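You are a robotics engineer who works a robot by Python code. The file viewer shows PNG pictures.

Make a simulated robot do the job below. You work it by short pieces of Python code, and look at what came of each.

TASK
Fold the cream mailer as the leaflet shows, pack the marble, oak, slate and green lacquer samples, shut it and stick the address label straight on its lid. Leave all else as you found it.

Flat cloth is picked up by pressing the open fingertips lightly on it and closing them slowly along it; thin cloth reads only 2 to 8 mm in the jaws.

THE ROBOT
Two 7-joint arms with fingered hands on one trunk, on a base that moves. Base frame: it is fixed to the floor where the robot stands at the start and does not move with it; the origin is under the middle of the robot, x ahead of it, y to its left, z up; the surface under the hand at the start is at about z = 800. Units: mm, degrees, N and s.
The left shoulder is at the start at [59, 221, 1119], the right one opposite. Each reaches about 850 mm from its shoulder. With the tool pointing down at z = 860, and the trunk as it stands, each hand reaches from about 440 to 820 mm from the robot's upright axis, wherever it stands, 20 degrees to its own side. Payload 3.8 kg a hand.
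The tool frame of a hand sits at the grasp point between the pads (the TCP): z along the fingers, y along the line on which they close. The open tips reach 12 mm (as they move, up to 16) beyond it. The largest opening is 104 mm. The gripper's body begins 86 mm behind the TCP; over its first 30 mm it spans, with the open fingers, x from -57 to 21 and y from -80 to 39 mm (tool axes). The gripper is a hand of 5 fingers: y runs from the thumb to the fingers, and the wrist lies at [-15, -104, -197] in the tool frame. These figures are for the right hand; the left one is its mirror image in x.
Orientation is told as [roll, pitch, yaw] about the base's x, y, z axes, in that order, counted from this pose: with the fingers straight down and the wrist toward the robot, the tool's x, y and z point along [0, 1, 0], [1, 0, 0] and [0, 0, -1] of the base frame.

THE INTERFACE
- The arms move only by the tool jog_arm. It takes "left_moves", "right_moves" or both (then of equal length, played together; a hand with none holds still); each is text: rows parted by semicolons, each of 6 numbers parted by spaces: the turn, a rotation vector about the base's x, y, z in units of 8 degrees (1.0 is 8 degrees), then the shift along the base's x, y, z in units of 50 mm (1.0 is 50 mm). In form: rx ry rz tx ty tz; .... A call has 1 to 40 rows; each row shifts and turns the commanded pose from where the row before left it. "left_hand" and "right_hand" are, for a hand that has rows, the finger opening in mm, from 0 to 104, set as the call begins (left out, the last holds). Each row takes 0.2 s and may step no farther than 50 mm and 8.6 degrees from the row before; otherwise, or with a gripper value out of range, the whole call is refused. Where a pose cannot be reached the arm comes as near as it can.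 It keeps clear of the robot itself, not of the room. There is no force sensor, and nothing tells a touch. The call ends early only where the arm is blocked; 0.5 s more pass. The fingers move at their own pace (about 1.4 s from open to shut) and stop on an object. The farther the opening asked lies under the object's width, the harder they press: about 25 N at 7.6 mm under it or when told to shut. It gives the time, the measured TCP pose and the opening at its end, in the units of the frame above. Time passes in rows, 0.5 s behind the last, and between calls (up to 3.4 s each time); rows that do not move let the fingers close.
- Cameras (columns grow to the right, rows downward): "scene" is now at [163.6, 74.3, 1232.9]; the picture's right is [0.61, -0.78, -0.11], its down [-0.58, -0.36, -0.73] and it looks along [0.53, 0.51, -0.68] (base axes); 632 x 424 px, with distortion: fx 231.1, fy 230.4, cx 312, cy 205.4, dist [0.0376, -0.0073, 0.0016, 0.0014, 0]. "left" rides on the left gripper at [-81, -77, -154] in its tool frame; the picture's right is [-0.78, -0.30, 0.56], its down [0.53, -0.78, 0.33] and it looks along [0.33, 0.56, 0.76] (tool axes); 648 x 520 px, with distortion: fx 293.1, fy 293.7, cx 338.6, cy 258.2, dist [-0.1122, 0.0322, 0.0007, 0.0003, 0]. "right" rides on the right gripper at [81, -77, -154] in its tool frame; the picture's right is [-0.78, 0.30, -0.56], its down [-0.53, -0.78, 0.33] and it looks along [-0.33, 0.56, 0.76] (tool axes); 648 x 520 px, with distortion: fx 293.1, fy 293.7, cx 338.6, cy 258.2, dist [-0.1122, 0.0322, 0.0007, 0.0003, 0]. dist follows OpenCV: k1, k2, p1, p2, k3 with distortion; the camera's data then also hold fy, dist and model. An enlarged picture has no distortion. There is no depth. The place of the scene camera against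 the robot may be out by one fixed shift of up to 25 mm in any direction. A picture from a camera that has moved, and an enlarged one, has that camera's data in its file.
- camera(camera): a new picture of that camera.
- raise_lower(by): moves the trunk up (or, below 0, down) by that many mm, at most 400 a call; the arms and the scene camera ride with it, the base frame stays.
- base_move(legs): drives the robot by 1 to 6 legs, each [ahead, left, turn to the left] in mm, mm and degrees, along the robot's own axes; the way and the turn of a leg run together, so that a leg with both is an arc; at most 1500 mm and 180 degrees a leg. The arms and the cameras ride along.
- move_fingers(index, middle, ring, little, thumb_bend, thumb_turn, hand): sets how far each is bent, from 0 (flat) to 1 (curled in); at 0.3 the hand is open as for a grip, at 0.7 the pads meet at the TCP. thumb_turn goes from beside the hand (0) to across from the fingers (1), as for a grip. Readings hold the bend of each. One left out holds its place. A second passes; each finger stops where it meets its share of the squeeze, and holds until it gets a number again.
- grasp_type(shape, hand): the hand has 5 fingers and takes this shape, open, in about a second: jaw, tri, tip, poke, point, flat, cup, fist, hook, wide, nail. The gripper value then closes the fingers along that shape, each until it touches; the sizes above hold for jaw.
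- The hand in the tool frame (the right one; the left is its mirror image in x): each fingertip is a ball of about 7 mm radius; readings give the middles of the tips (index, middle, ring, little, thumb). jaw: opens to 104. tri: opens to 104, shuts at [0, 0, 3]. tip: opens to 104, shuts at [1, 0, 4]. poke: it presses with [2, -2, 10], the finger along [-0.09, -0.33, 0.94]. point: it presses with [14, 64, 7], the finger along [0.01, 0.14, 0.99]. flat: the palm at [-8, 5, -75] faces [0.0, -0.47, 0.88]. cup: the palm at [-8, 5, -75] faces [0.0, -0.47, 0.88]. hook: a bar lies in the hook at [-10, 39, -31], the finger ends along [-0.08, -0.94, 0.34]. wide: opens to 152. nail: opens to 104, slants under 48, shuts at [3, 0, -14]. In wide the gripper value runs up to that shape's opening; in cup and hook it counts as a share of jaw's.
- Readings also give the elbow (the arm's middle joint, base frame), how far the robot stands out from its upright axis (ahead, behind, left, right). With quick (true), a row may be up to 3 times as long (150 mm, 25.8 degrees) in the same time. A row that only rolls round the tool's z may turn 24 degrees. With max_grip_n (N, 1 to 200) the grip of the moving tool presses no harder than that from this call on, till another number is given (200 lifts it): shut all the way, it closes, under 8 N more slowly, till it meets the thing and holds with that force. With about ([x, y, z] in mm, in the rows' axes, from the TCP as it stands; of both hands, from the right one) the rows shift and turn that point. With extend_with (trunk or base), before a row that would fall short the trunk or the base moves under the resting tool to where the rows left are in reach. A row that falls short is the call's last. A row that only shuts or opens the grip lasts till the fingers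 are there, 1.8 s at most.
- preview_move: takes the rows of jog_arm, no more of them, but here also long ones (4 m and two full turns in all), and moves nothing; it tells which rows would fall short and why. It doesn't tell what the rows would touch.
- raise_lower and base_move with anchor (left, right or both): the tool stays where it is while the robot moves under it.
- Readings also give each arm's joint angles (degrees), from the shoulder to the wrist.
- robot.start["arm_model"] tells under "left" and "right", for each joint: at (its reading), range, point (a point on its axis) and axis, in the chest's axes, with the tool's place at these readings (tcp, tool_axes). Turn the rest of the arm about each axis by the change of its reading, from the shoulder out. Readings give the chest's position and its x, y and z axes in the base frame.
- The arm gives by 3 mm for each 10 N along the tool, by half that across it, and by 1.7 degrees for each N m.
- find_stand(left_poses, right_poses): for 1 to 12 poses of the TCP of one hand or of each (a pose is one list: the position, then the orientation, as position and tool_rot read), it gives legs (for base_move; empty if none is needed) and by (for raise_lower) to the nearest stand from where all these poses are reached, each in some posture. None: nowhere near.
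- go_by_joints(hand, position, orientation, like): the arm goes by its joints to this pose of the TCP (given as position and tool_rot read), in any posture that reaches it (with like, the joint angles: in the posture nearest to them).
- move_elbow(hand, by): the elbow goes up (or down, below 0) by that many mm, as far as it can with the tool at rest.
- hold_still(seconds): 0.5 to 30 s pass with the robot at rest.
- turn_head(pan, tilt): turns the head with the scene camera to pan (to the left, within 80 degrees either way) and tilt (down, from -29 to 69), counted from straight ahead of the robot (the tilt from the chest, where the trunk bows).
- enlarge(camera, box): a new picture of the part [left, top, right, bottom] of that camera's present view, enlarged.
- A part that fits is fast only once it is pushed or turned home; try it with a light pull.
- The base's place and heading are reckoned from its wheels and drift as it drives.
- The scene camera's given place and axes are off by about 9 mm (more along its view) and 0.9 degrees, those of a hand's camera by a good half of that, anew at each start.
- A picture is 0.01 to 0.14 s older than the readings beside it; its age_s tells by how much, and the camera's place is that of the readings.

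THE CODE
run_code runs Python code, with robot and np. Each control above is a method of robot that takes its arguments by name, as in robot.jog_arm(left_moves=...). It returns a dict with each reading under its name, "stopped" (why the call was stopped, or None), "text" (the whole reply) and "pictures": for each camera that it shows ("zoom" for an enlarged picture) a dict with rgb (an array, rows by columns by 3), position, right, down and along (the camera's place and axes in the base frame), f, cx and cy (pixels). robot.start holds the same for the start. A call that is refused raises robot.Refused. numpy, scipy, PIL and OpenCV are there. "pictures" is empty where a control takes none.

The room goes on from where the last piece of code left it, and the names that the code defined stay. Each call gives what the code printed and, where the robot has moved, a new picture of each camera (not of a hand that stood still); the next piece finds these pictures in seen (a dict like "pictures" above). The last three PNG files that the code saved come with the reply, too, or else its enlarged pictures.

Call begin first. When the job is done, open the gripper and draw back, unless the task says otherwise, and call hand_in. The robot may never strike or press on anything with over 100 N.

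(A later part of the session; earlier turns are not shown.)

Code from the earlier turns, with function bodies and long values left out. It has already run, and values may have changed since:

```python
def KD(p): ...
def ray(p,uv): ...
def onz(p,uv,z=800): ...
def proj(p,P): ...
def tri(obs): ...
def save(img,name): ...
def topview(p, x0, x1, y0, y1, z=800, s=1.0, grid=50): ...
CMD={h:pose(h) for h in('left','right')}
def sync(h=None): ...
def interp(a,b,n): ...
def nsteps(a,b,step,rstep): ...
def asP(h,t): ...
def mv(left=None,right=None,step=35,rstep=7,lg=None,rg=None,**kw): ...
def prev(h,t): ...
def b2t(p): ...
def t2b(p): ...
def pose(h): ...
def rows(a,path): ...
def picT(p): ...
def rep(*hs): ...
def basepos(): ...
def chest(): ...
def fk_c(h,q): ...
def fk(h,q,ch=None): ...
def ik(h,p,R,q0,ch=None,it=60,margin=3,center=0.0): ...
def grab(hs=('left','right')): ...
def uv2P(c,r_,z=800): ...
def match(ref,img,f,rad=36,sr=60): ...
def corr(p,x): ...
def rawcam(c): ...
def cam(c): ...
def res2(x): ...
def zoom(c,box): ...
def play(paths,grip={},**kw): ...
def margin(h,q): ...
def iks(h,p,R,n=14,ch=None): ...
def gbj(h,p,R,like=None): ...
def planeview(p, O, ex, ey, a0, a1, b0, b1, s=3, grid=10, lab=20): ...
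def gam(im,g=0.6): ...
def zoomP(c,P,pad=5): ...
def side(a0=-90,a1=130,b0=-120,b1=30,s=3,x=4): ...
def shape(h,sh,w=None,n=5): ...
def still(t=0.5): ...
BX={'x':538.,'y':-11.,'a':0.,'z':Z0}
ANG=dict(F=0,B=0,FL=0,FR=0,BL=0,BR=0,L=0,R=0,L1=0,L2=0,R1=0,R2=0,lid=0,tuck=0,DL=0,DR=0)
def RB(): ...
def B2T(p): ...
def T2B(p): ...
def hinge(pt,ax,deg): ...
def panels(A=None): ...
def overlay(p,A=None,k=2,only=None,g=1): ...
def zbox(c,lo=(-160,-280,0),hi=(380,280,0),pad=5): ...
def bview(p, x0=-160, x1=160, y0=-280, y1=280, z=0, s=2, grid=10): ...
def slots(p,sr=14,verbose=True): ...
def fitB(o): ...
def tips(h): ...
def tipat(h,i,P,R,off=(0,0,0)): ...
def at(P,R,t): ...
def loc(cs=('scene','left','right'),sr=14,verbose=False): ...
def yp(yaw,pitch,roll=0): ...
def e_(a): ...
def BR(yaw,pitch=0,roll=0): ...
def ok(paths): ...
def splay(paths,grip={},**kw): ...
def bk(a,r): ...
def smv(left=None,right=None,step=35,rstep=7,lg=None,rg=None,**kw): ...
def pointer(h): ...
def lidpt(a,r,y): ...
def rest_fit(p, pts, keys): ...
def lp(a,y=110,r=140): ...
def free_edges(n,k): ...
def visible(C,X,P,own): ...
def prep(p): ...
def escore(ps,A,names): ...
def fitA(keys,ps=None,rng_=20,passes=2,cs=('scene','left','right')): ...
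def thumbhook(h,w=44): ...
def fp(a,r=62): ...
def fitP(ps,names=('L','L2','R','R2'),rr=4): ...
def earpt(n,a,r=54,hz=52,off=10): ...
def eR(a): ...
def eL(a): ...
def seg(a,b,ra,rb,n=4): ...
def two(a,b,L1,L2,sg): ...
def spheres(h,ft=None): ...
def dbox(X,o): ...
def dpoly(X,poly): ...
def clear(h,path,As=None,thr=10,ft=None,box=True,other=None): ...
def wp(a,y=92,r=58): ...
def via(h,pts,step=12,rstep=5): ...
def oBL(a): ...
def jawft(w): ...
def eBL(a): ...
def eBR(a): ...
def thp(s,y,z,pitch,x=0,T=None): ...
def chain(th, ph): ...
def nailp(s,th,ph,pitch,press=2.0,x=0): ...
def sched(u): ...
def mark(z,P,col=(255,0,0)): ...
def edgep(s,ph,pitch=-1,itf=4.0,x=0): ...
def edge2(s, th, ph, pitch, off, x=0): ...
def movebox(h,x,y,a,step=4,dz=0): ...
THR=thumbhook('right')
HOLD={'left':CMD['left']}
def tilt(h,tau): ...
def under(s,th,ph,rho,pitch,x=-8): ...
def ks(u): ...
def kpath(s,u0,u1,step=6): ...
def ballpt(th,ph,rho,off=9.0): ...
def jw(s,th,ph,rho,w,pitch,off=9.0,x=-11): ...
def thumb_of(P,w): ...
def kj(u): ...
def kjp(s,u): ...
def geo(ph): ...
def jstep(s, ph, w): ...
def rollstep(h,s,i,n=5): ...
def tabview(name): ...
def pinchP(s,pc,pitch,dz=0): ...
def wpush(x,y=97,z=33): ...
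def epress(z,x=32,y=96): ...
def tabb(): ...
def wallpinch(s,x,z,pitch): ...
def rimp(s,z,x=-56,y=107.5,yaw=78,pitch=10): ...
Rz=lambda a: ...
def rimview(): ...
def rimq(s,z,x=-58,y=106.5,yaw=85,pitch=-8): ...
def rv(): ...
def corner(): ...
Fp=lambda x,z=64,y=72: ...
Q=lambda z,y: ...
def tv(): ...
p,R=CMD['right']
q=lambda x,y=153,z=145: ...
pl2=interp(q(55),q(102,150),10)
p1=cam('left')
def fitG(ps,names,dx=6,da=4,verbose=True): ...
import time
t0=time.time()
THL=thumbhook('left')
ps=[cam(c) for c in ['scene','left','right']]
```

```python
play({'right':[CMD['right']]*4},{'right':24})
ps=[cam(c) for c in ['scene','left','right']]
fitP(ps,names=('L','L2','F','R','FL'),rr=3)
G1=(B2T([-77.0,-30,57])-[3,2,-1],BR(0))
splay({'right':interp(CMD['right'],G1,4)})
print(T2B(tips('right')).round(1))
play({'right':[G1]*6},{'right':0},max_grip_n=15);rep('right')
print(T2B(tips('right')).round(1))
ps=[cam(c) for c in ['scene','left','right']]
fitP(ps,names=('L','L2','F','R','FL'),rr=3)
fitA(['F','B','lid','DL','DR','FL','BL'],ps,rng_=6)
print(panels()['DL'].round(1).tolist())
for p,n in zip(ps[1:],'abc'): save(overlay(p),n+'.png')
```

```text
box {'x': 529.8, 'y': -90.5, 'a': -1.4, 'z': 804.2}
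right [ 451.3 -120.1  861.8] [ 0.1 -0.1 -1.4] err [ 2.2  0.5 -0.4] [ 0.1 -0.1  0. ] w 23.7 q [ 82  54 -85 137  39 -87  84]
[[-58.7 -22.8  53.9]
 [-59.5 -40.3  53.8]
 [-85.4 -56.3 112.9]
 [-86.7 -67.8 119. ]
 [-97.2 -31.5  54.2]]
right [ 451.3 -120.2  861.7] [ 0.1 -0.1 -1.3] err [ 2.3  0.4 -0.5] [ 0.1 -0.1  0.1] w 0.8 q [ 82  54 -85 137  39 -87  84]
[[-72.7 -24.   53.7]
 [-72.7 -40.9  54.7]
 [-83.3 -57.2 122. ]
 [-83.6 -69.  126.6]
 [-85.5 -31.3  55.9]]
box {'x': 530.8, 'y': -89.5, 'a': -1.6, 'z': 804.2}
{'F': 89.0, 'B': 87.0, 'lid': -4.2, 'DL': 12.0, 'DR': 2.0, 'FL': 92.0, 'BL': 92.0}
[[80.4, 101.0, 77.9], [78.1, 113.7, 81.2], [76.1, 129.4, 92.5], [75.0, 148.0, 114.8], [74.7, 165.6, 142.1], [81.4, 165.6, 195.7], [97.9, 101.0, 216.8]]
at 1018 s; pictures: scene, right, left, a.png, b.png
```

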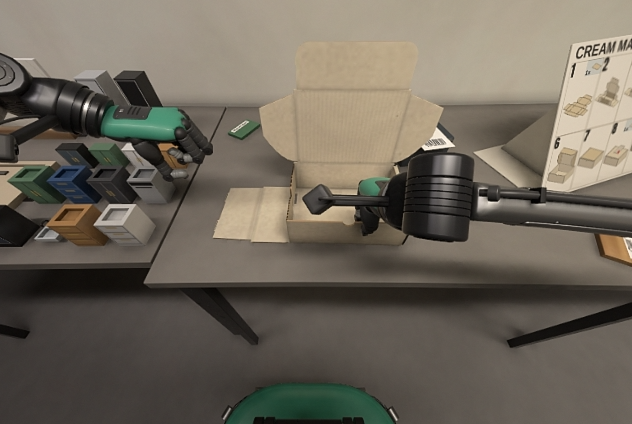

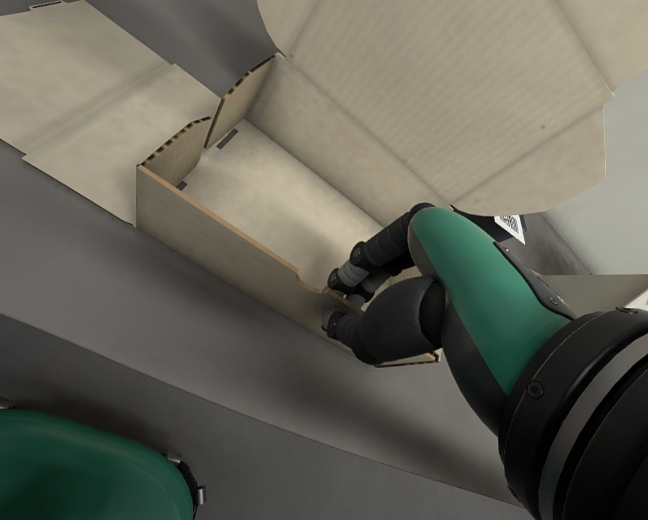

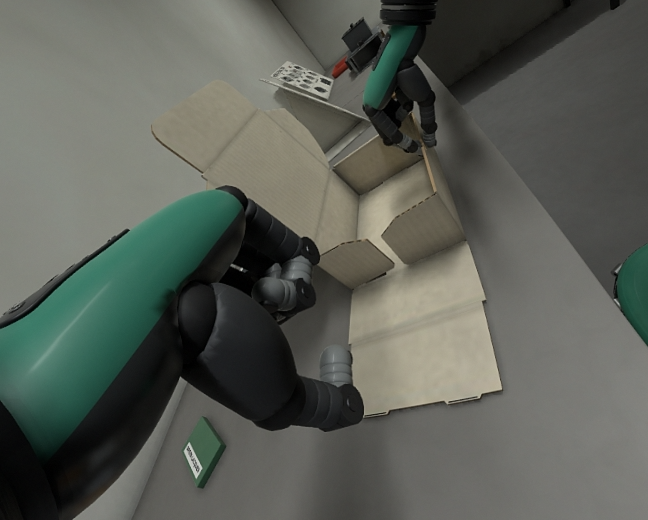

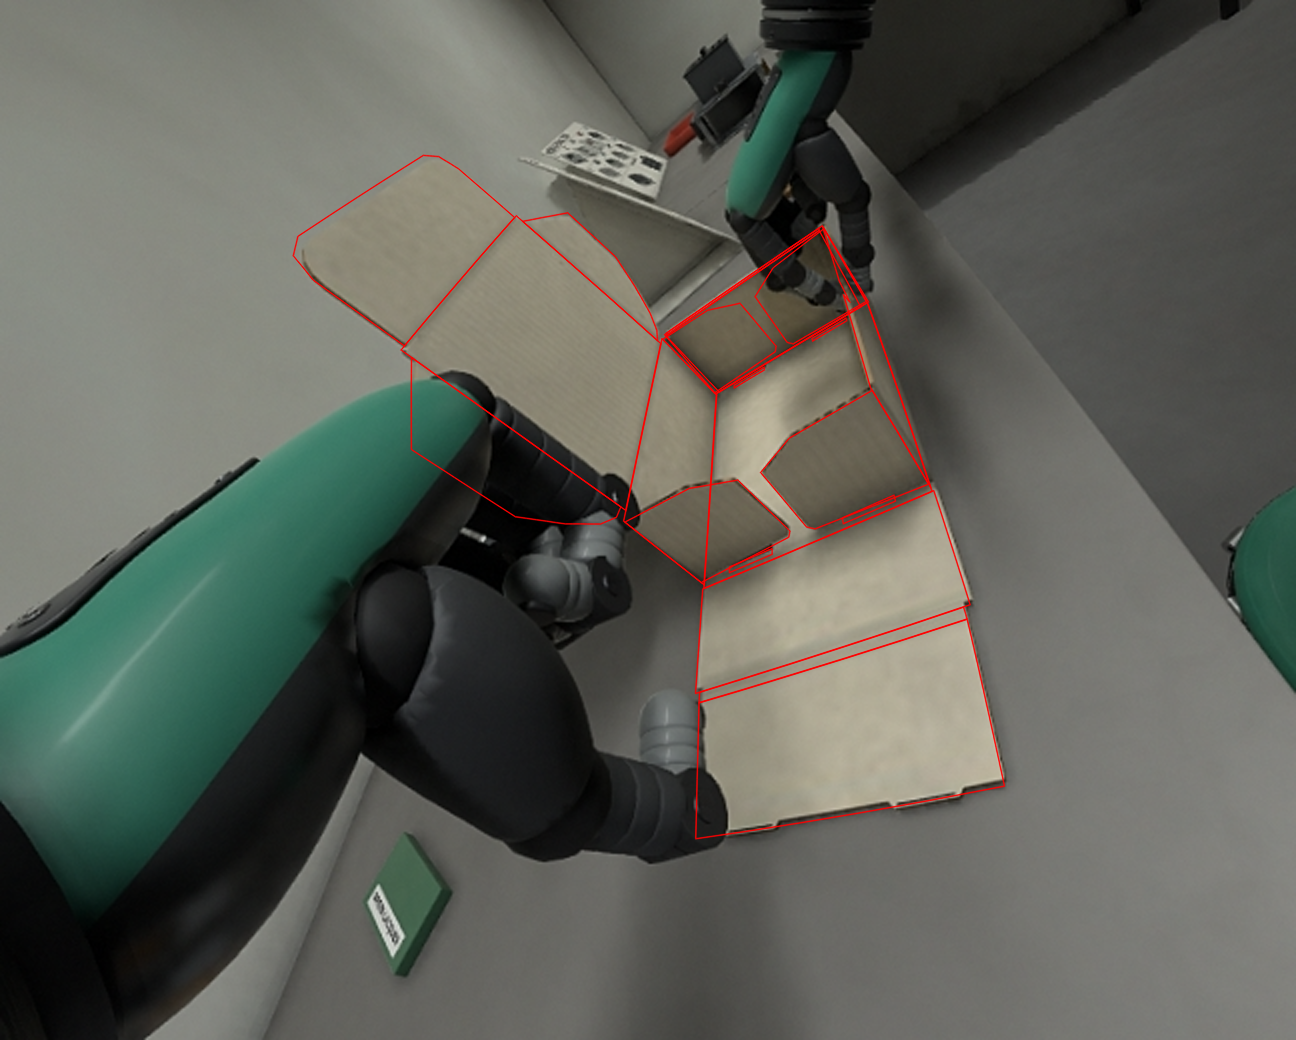

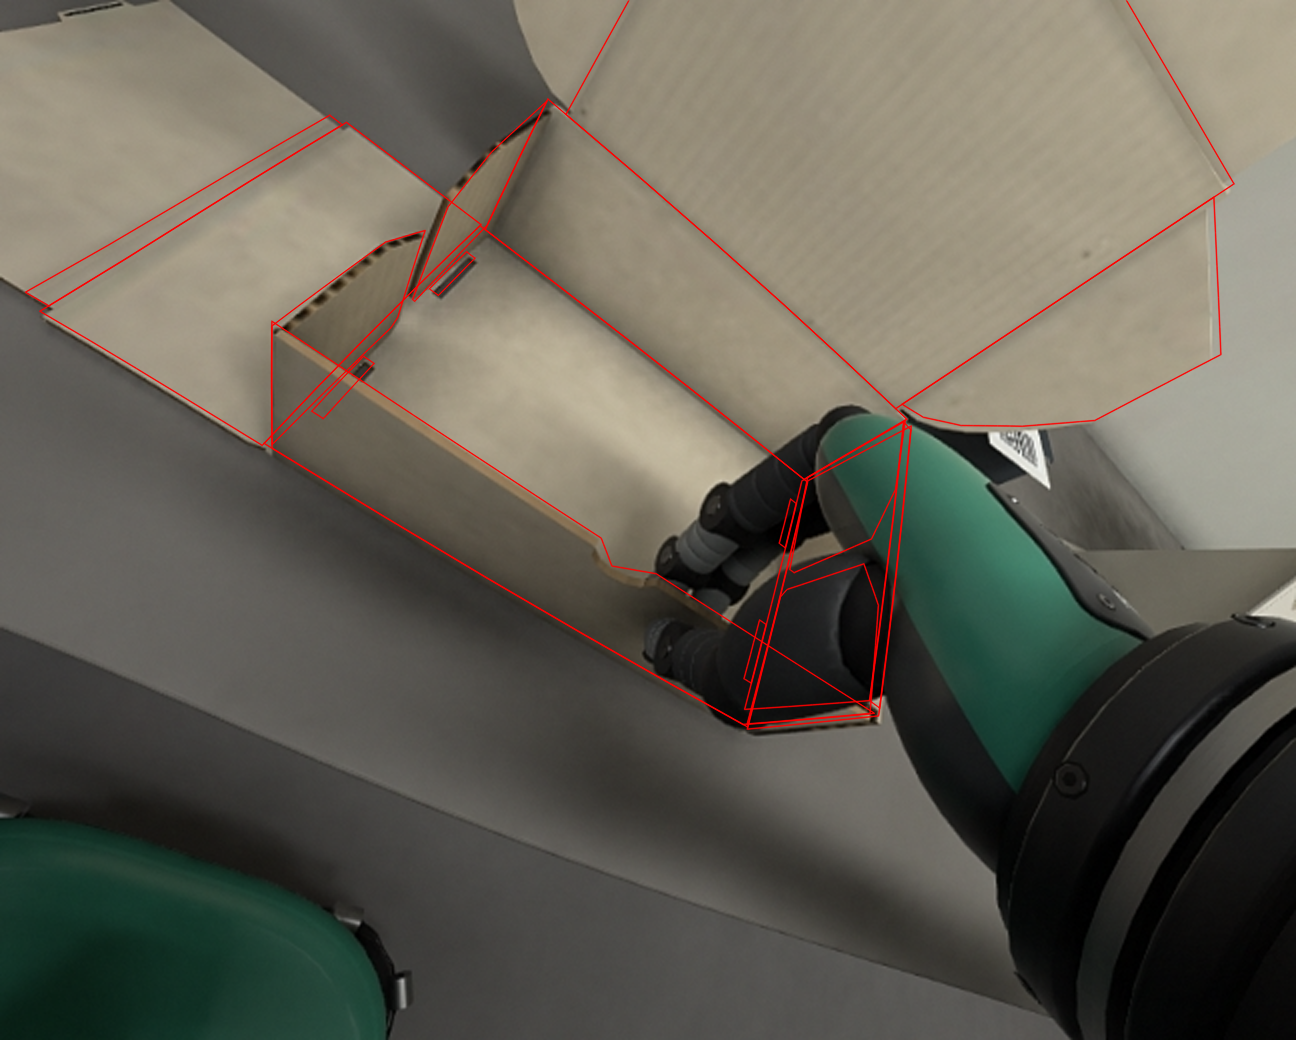

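```python
HOLD['right']=CMD['right']
T0=thp(1,290,40,-16,-42);T1=thp(1,288,11,-16,-42)
pl=via('left',[T0,T1],step=10)
clear('left',pl)
splay({'left':pl})
print(T2B(tips('left')).round(1))
splay({'right':[tilt('right',t) for t in np.linspace(0,11,9)[1:]]});still(0.5)
ps=[cam(c) for c in ['scene','left','right']]
z=zoomP('left',B2T([[-80,200,0],[-80,300,0],[40,300,0],[40,200,0],[-80,266,40]]),pad=10)
save(gam(z['rgb'],0.8),'a.png')
z2=zoomP('scene',B2T([[-90,100,0],[-90,330,0],[80,330,0],[80,100,80]]),pad=10)
save(gam(z2['rgb'],0.8),'b.png')
```

```text
clear left {'thumb/table': (3, 12)}
left [498.1 167.8 808.2] [  0.3 -16.4 -91.8] err [ 1.6  1.5 -0.9] [-0.4 -0.3 -0.1] w 33.9 q [ 39  52 -33  94 108 -76 -74]
[[-45.  277.9  57.7]
 [-30.8 273.3  48.7]
 [-15.7 278.5  55.1]
 [ -3.4 281.1  61.6]
 [-40.4 289.5   9.9]]
right [ 466.1 -119.8  891.1] [-0.  10.9 -1.3] err [ 2.5  1.2 -0.5] [-0.  -0.1  0.1] w 0.7 q [ 88  50 -80 127  59 -89  76]
at 1023 s; pictures: scene, right, left, a.png, b.png
```

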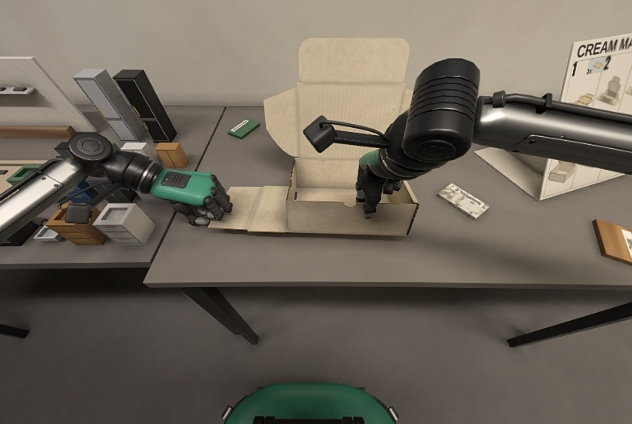

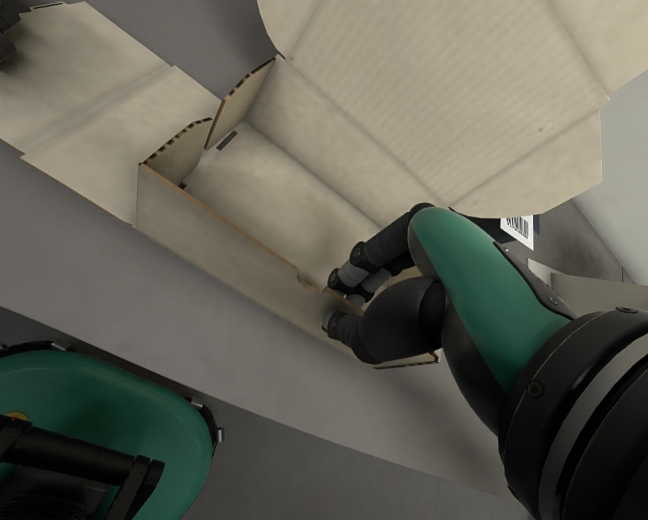

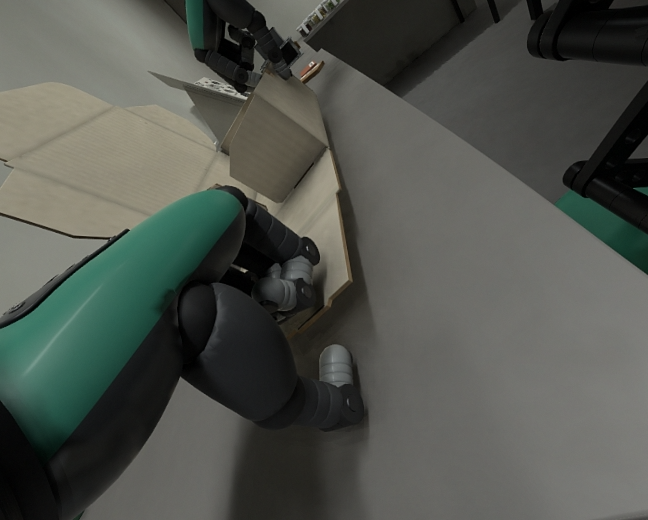

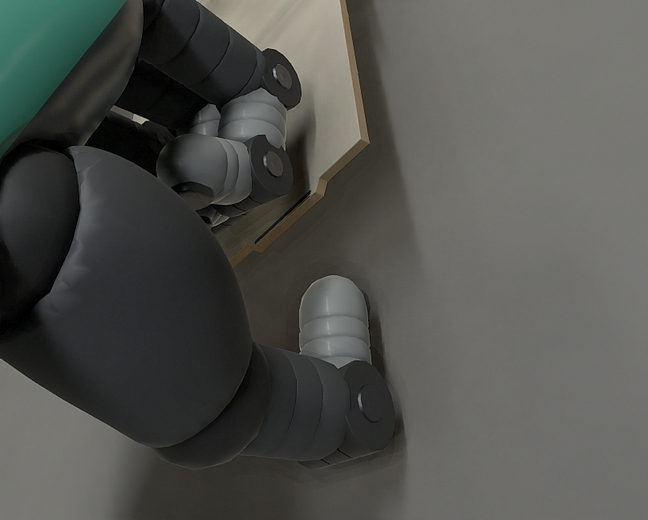

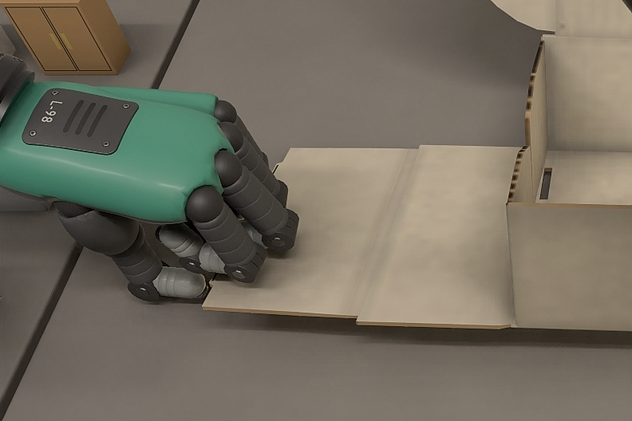

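```python
P_,e=tri([(z,(367,139)),(z2,(203,305))]);print(T2B(P_).round(1),e)
for uv in [(325,191),(256,246)]:
    # ray hit with plane y_B=269
    C=T2B(z['position']);X=T2B(onz(z,uv,810)) if True else None
    d=X-C;t=(269-C[1])/d[1];print(uv,(C+t*d).round(1))
M=hinge([79,0,-3],[0,1,0],11);print((M@[-70.5,266,0,1]).round(1),(M@[-55,269,0,1]).round(1),(M@[-25,269,0,1]).round(1))
print(T2B(tips('left')).round(1))
sp=spheres('left');p,R=pose('left')
for k,s in sp.items():
    X=T2B(s[:,:3]@R.T+p);i=np.argmin(X[:,2]-s[:,3]);print(k,X[i].round(1),s[i,3])
```

```text
[-68.8 265.3  30.1] [1.7149448734512203, 1.7149448734512853]
Traceback (most recent call last):
  File "code178", line 5, in <module>
    d=X-C;t=(269-C[1])/d[1];print(uv,(C+t*d).round(1))
                       ~^^^
IndexError: index 1 is out of bounds for axis 0 with size 1
at 1023 s; pictures: none, as the robot has not moved
```

```python
T2=thp(1,255,12,-16,-42)
splay({'left':interp(CMD['left'],T2,7)})
print(T2B(tips('left'))[4].round(1))
T3=under(1,7,17,59,-7,x=-22)
n=10
splay({'left':interp(T2,T3,n),'right':[tilt('right',t) for t in np.linspace(11,0,n+1)[1:]]});still(0.5)
print(T2B(tips('left'))[4].round(1))
ANG.update(L=8,L1=8,L2=8)
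ps=[cam(c) for c in ['scene','left','right']]
fitP(ps,names=('F','R','FL','BL'),rr=3)
fitA(['L','L2'],ps,rng_=10)
for p,n in zip(ps,'abc'): save(overlay(p),n+'.png')
```

```text
left [496.3 136.  809.1] [  0.4 -16.1 -91.7] err [ 0.6  2.6 -1. ] [-0.1 -0.4  0. ] w 33.9 q [ 40  49 -34  96 105 -74 -70]
[-41.5 257.6  11. ]
left [517.1 130.3 815.9] [  0.2  -7.2 -91.6] err [ 1.5  0.4 -2.2] [-0.2 -0.2  0. ] w 35.3 q [ 48  46 -40  95  96 -77 -62]
right [ 451.8 -118.6  861.1] [ 0.2 -0.2 -1.6] err [ 2.7  2.  -1.1] [ 0.2 -0.2 -0.2] w 0.9 q [ 83  54 -86 137  39 -87  85]
[-21.3 249.9  22.5]
box {'x': 534.5, 'y': -92.0, 'a': -2.8, 'z': 804.2}
{'L': 19.0, 'L2': 1.5}
at 1028 s; pictures: scene, right, left, a.png, b.png, c.png
```

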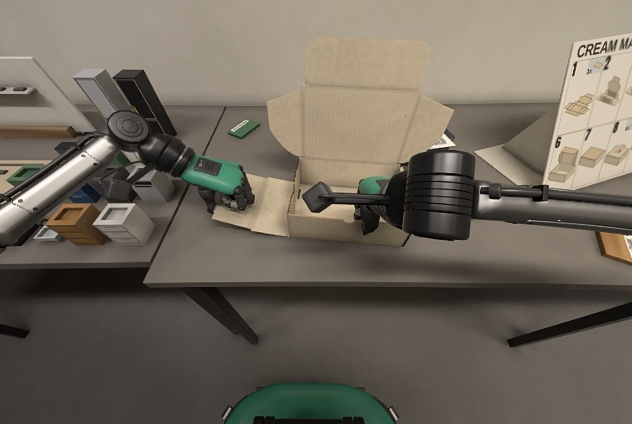

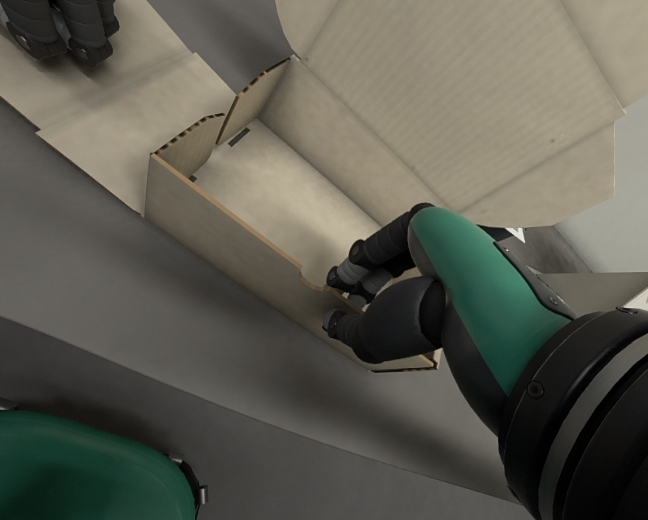

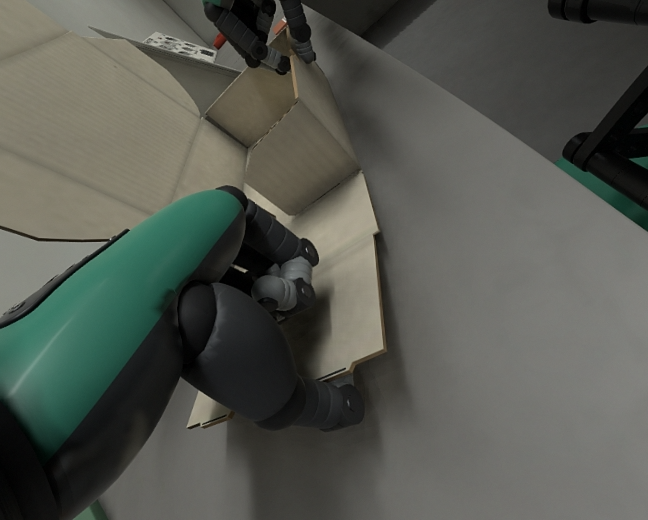

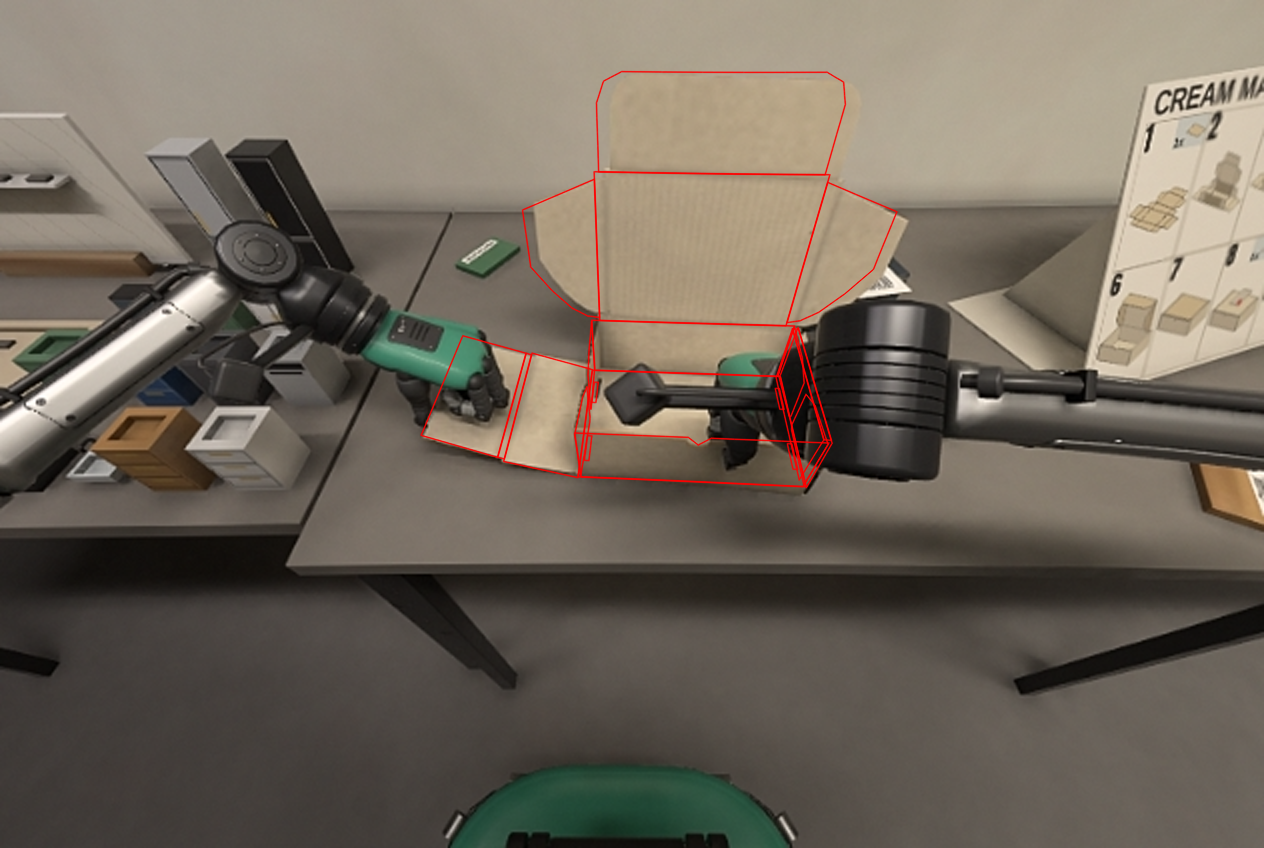

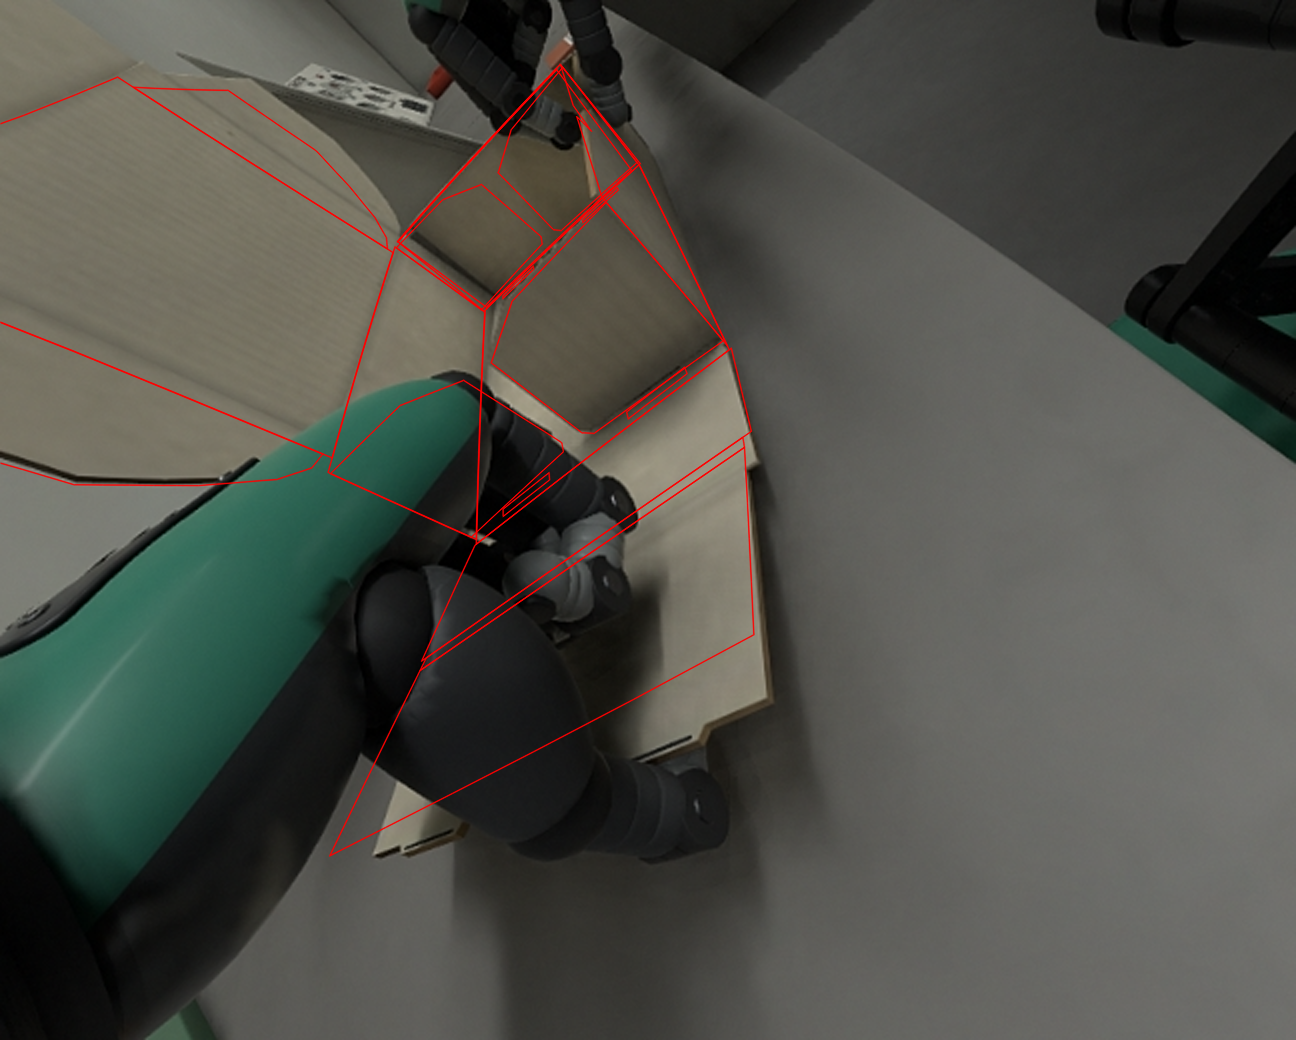

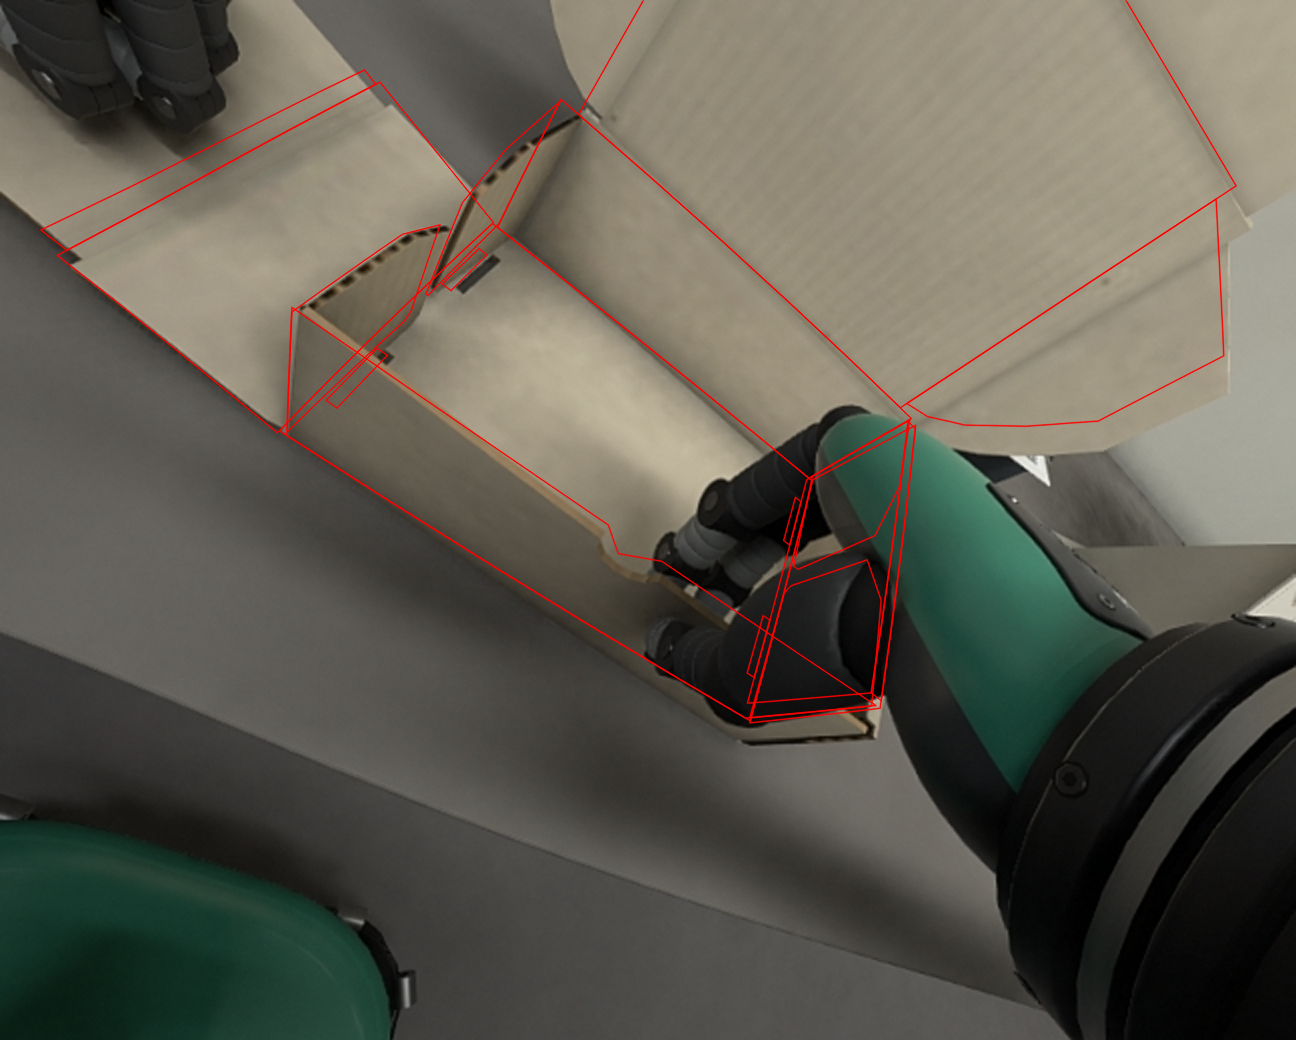

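```python
BX.update(x=532,y=-94,a=-5.5);ANG.update(L=8,L1=6,L2=6)
fitG(ps,('F','R','FL','BL','lid','sLa'),dx=4,da=2)
fitA(['L','L2','lid','DL'],ps,rng_=8)
for p,n in zip(ps,'abc'): save(overlay(p),n+'.png')
print(T2B(tips('left'))[4].round(1),panels()['DL'].round(1).tolist())
```

```text
box {'x': 530.8, 'y': -94.5, 'a': -5.3, 'z': 804.2}
{'L': 11.0, 'L2': 3.5, 'lid': -4.2, 'DL': 9.0}
[-37.9 253.   22.5] [[80.4, 101.0, 77.9], [78.7, 113.8, 81.1], [77.6, 129.6, 92.3], [77.4, 148.4, 114.5], [78.0, 166.2, 141.7], [84.8, 166.2, 195.2], [97.9, 101.0, 216.8]]
at 1028 s; pictures: a.png, b.png, c.png
```

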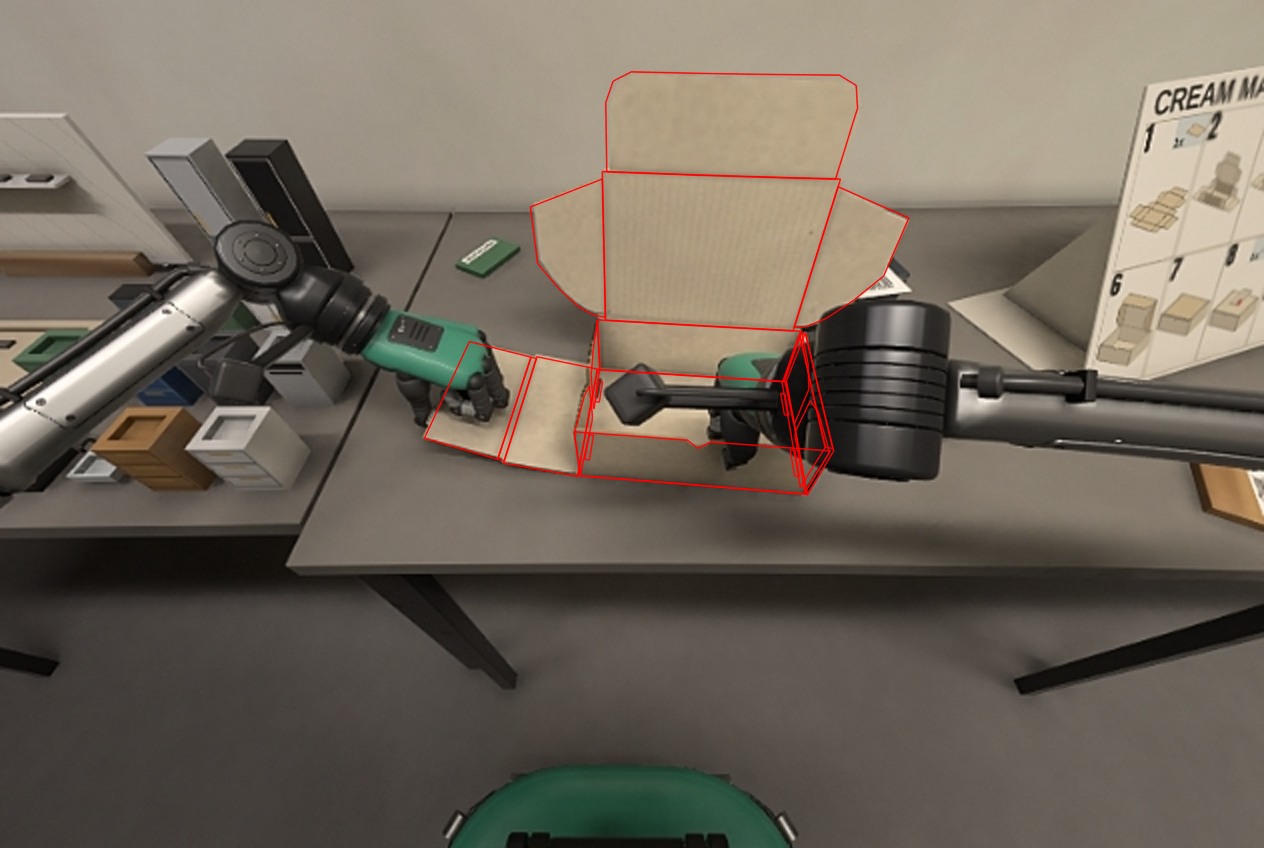

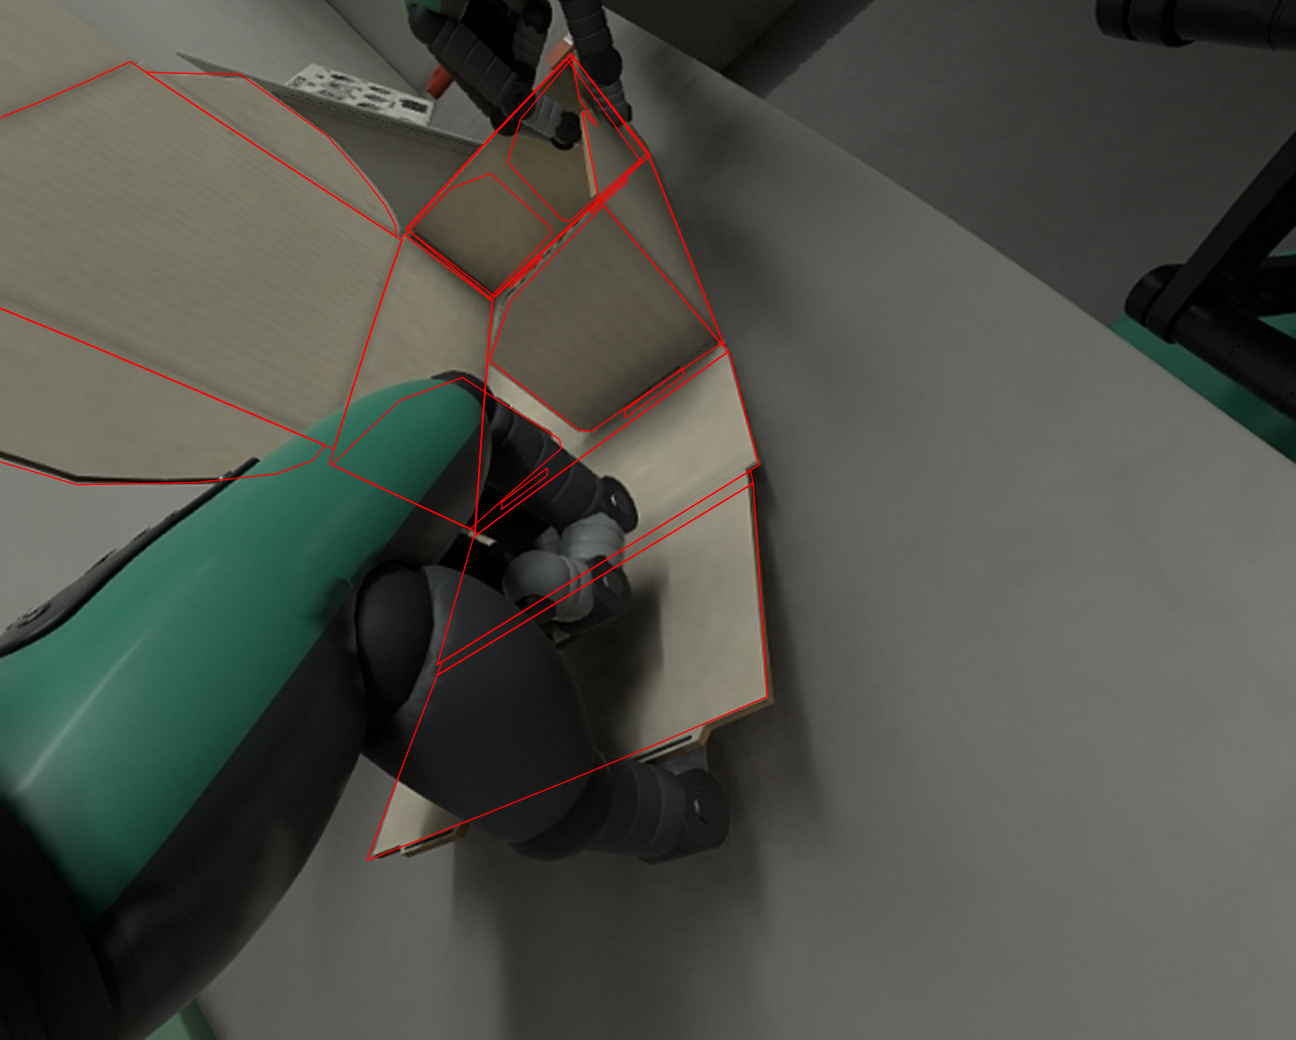

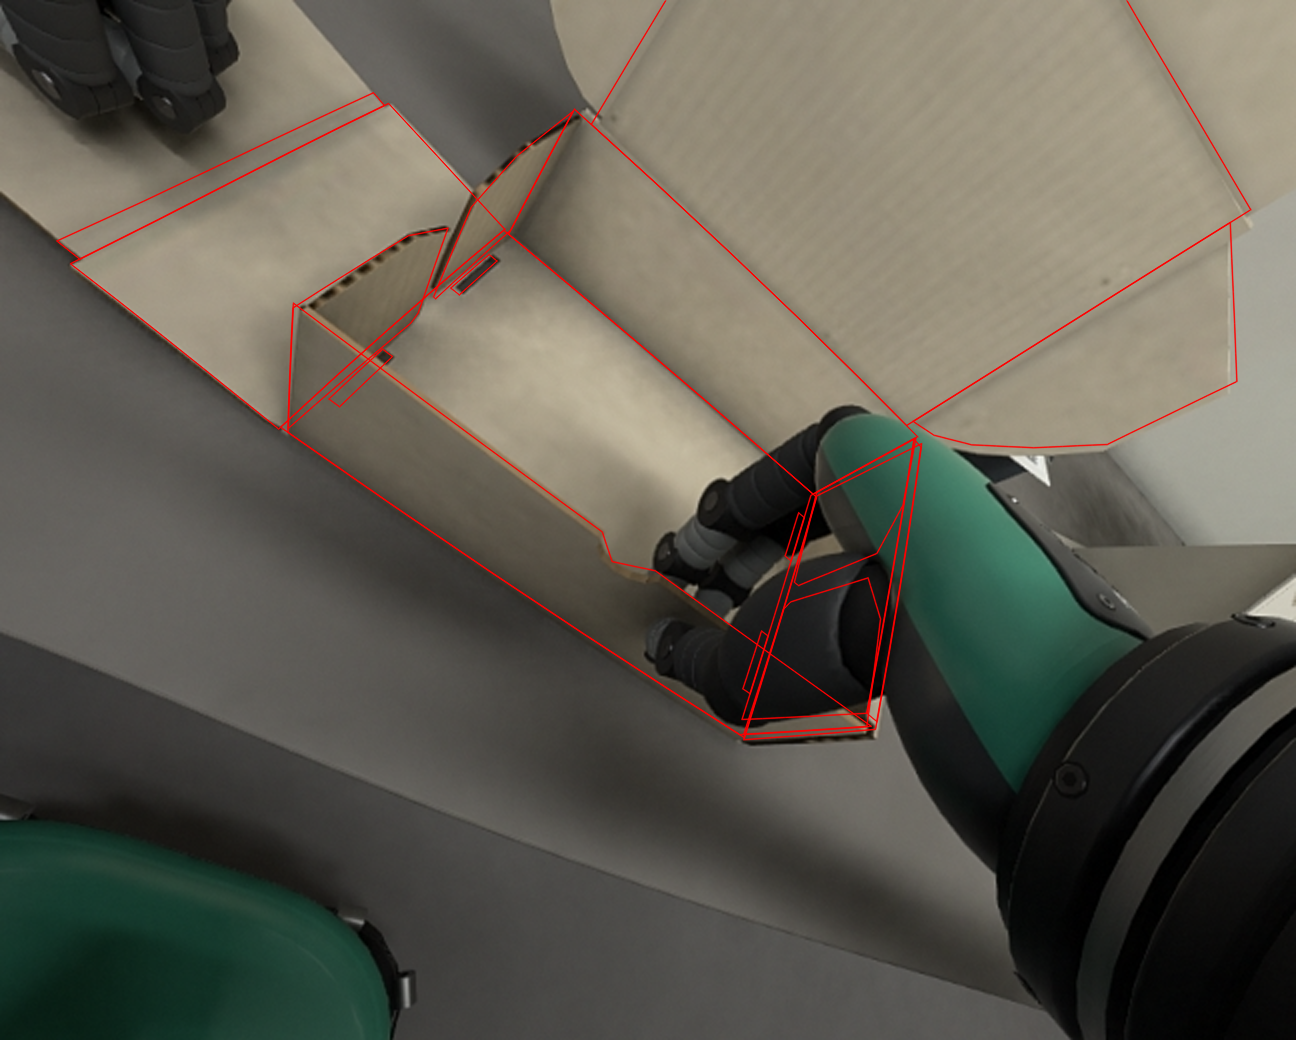

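```python
KS1=np.array([[7,17,59,-7],[14,20,56,-9],[33,24,53,-12],[60,31,53,-18],[74,38,55,-22],[76,50,57,-22],[75,70,58,-22],[72,88,58,-20]],float)
KS2=np.array([[90,58,37,-20],[90,75,42,-10],[89,92,46,4],[89,110,48,21]],float)
KS=KS1
def kpath(s,u0,u1,x=-8,dens=12): return [under(s,*ks(u),x=x) for u in np.linspace(u0,u1,int(abs(u1-u0)*dens)+1)[1:]]
p_=kpath(1,0,2.5,x=-36,dens=10)
path=interp(CMD['left'],p_[0],3)+p_[1:]
clear('left',path,box=False)
splay({'left':path});still(0.5)
ANG.update(L=48,L1=14,L2=14)
ps=[cam(c) for c in ['scene','left','right']]
fitP(ps,names=('F','R','lid','sLa'),rr=3)
fitA(['L','L2'],ps,rng_=12)
for p,n in zip(ps,'abc'): save(overlay(p),n+'.png')
print(T2B(tips('left'))[4].round(1))
```

```text
clear left {}
left [511.   67.3 903.6] [  0.5 -15.1 -95.2] err [ 0.8  1.5 -0.6] [-0.1 -0.5  0.2] w 35.4 q [ 55  40 -38  97 101 -80 -55]
box {'x': 532.5, 'y': -99.0, 'a': -5.7, 'z': 804.2}
{'L': 45.0, 'L2': 13.5}
[-39.3 195.9 105.4]
at 1034 s; pictures: scene, left, a.png, b.png, c.png
```

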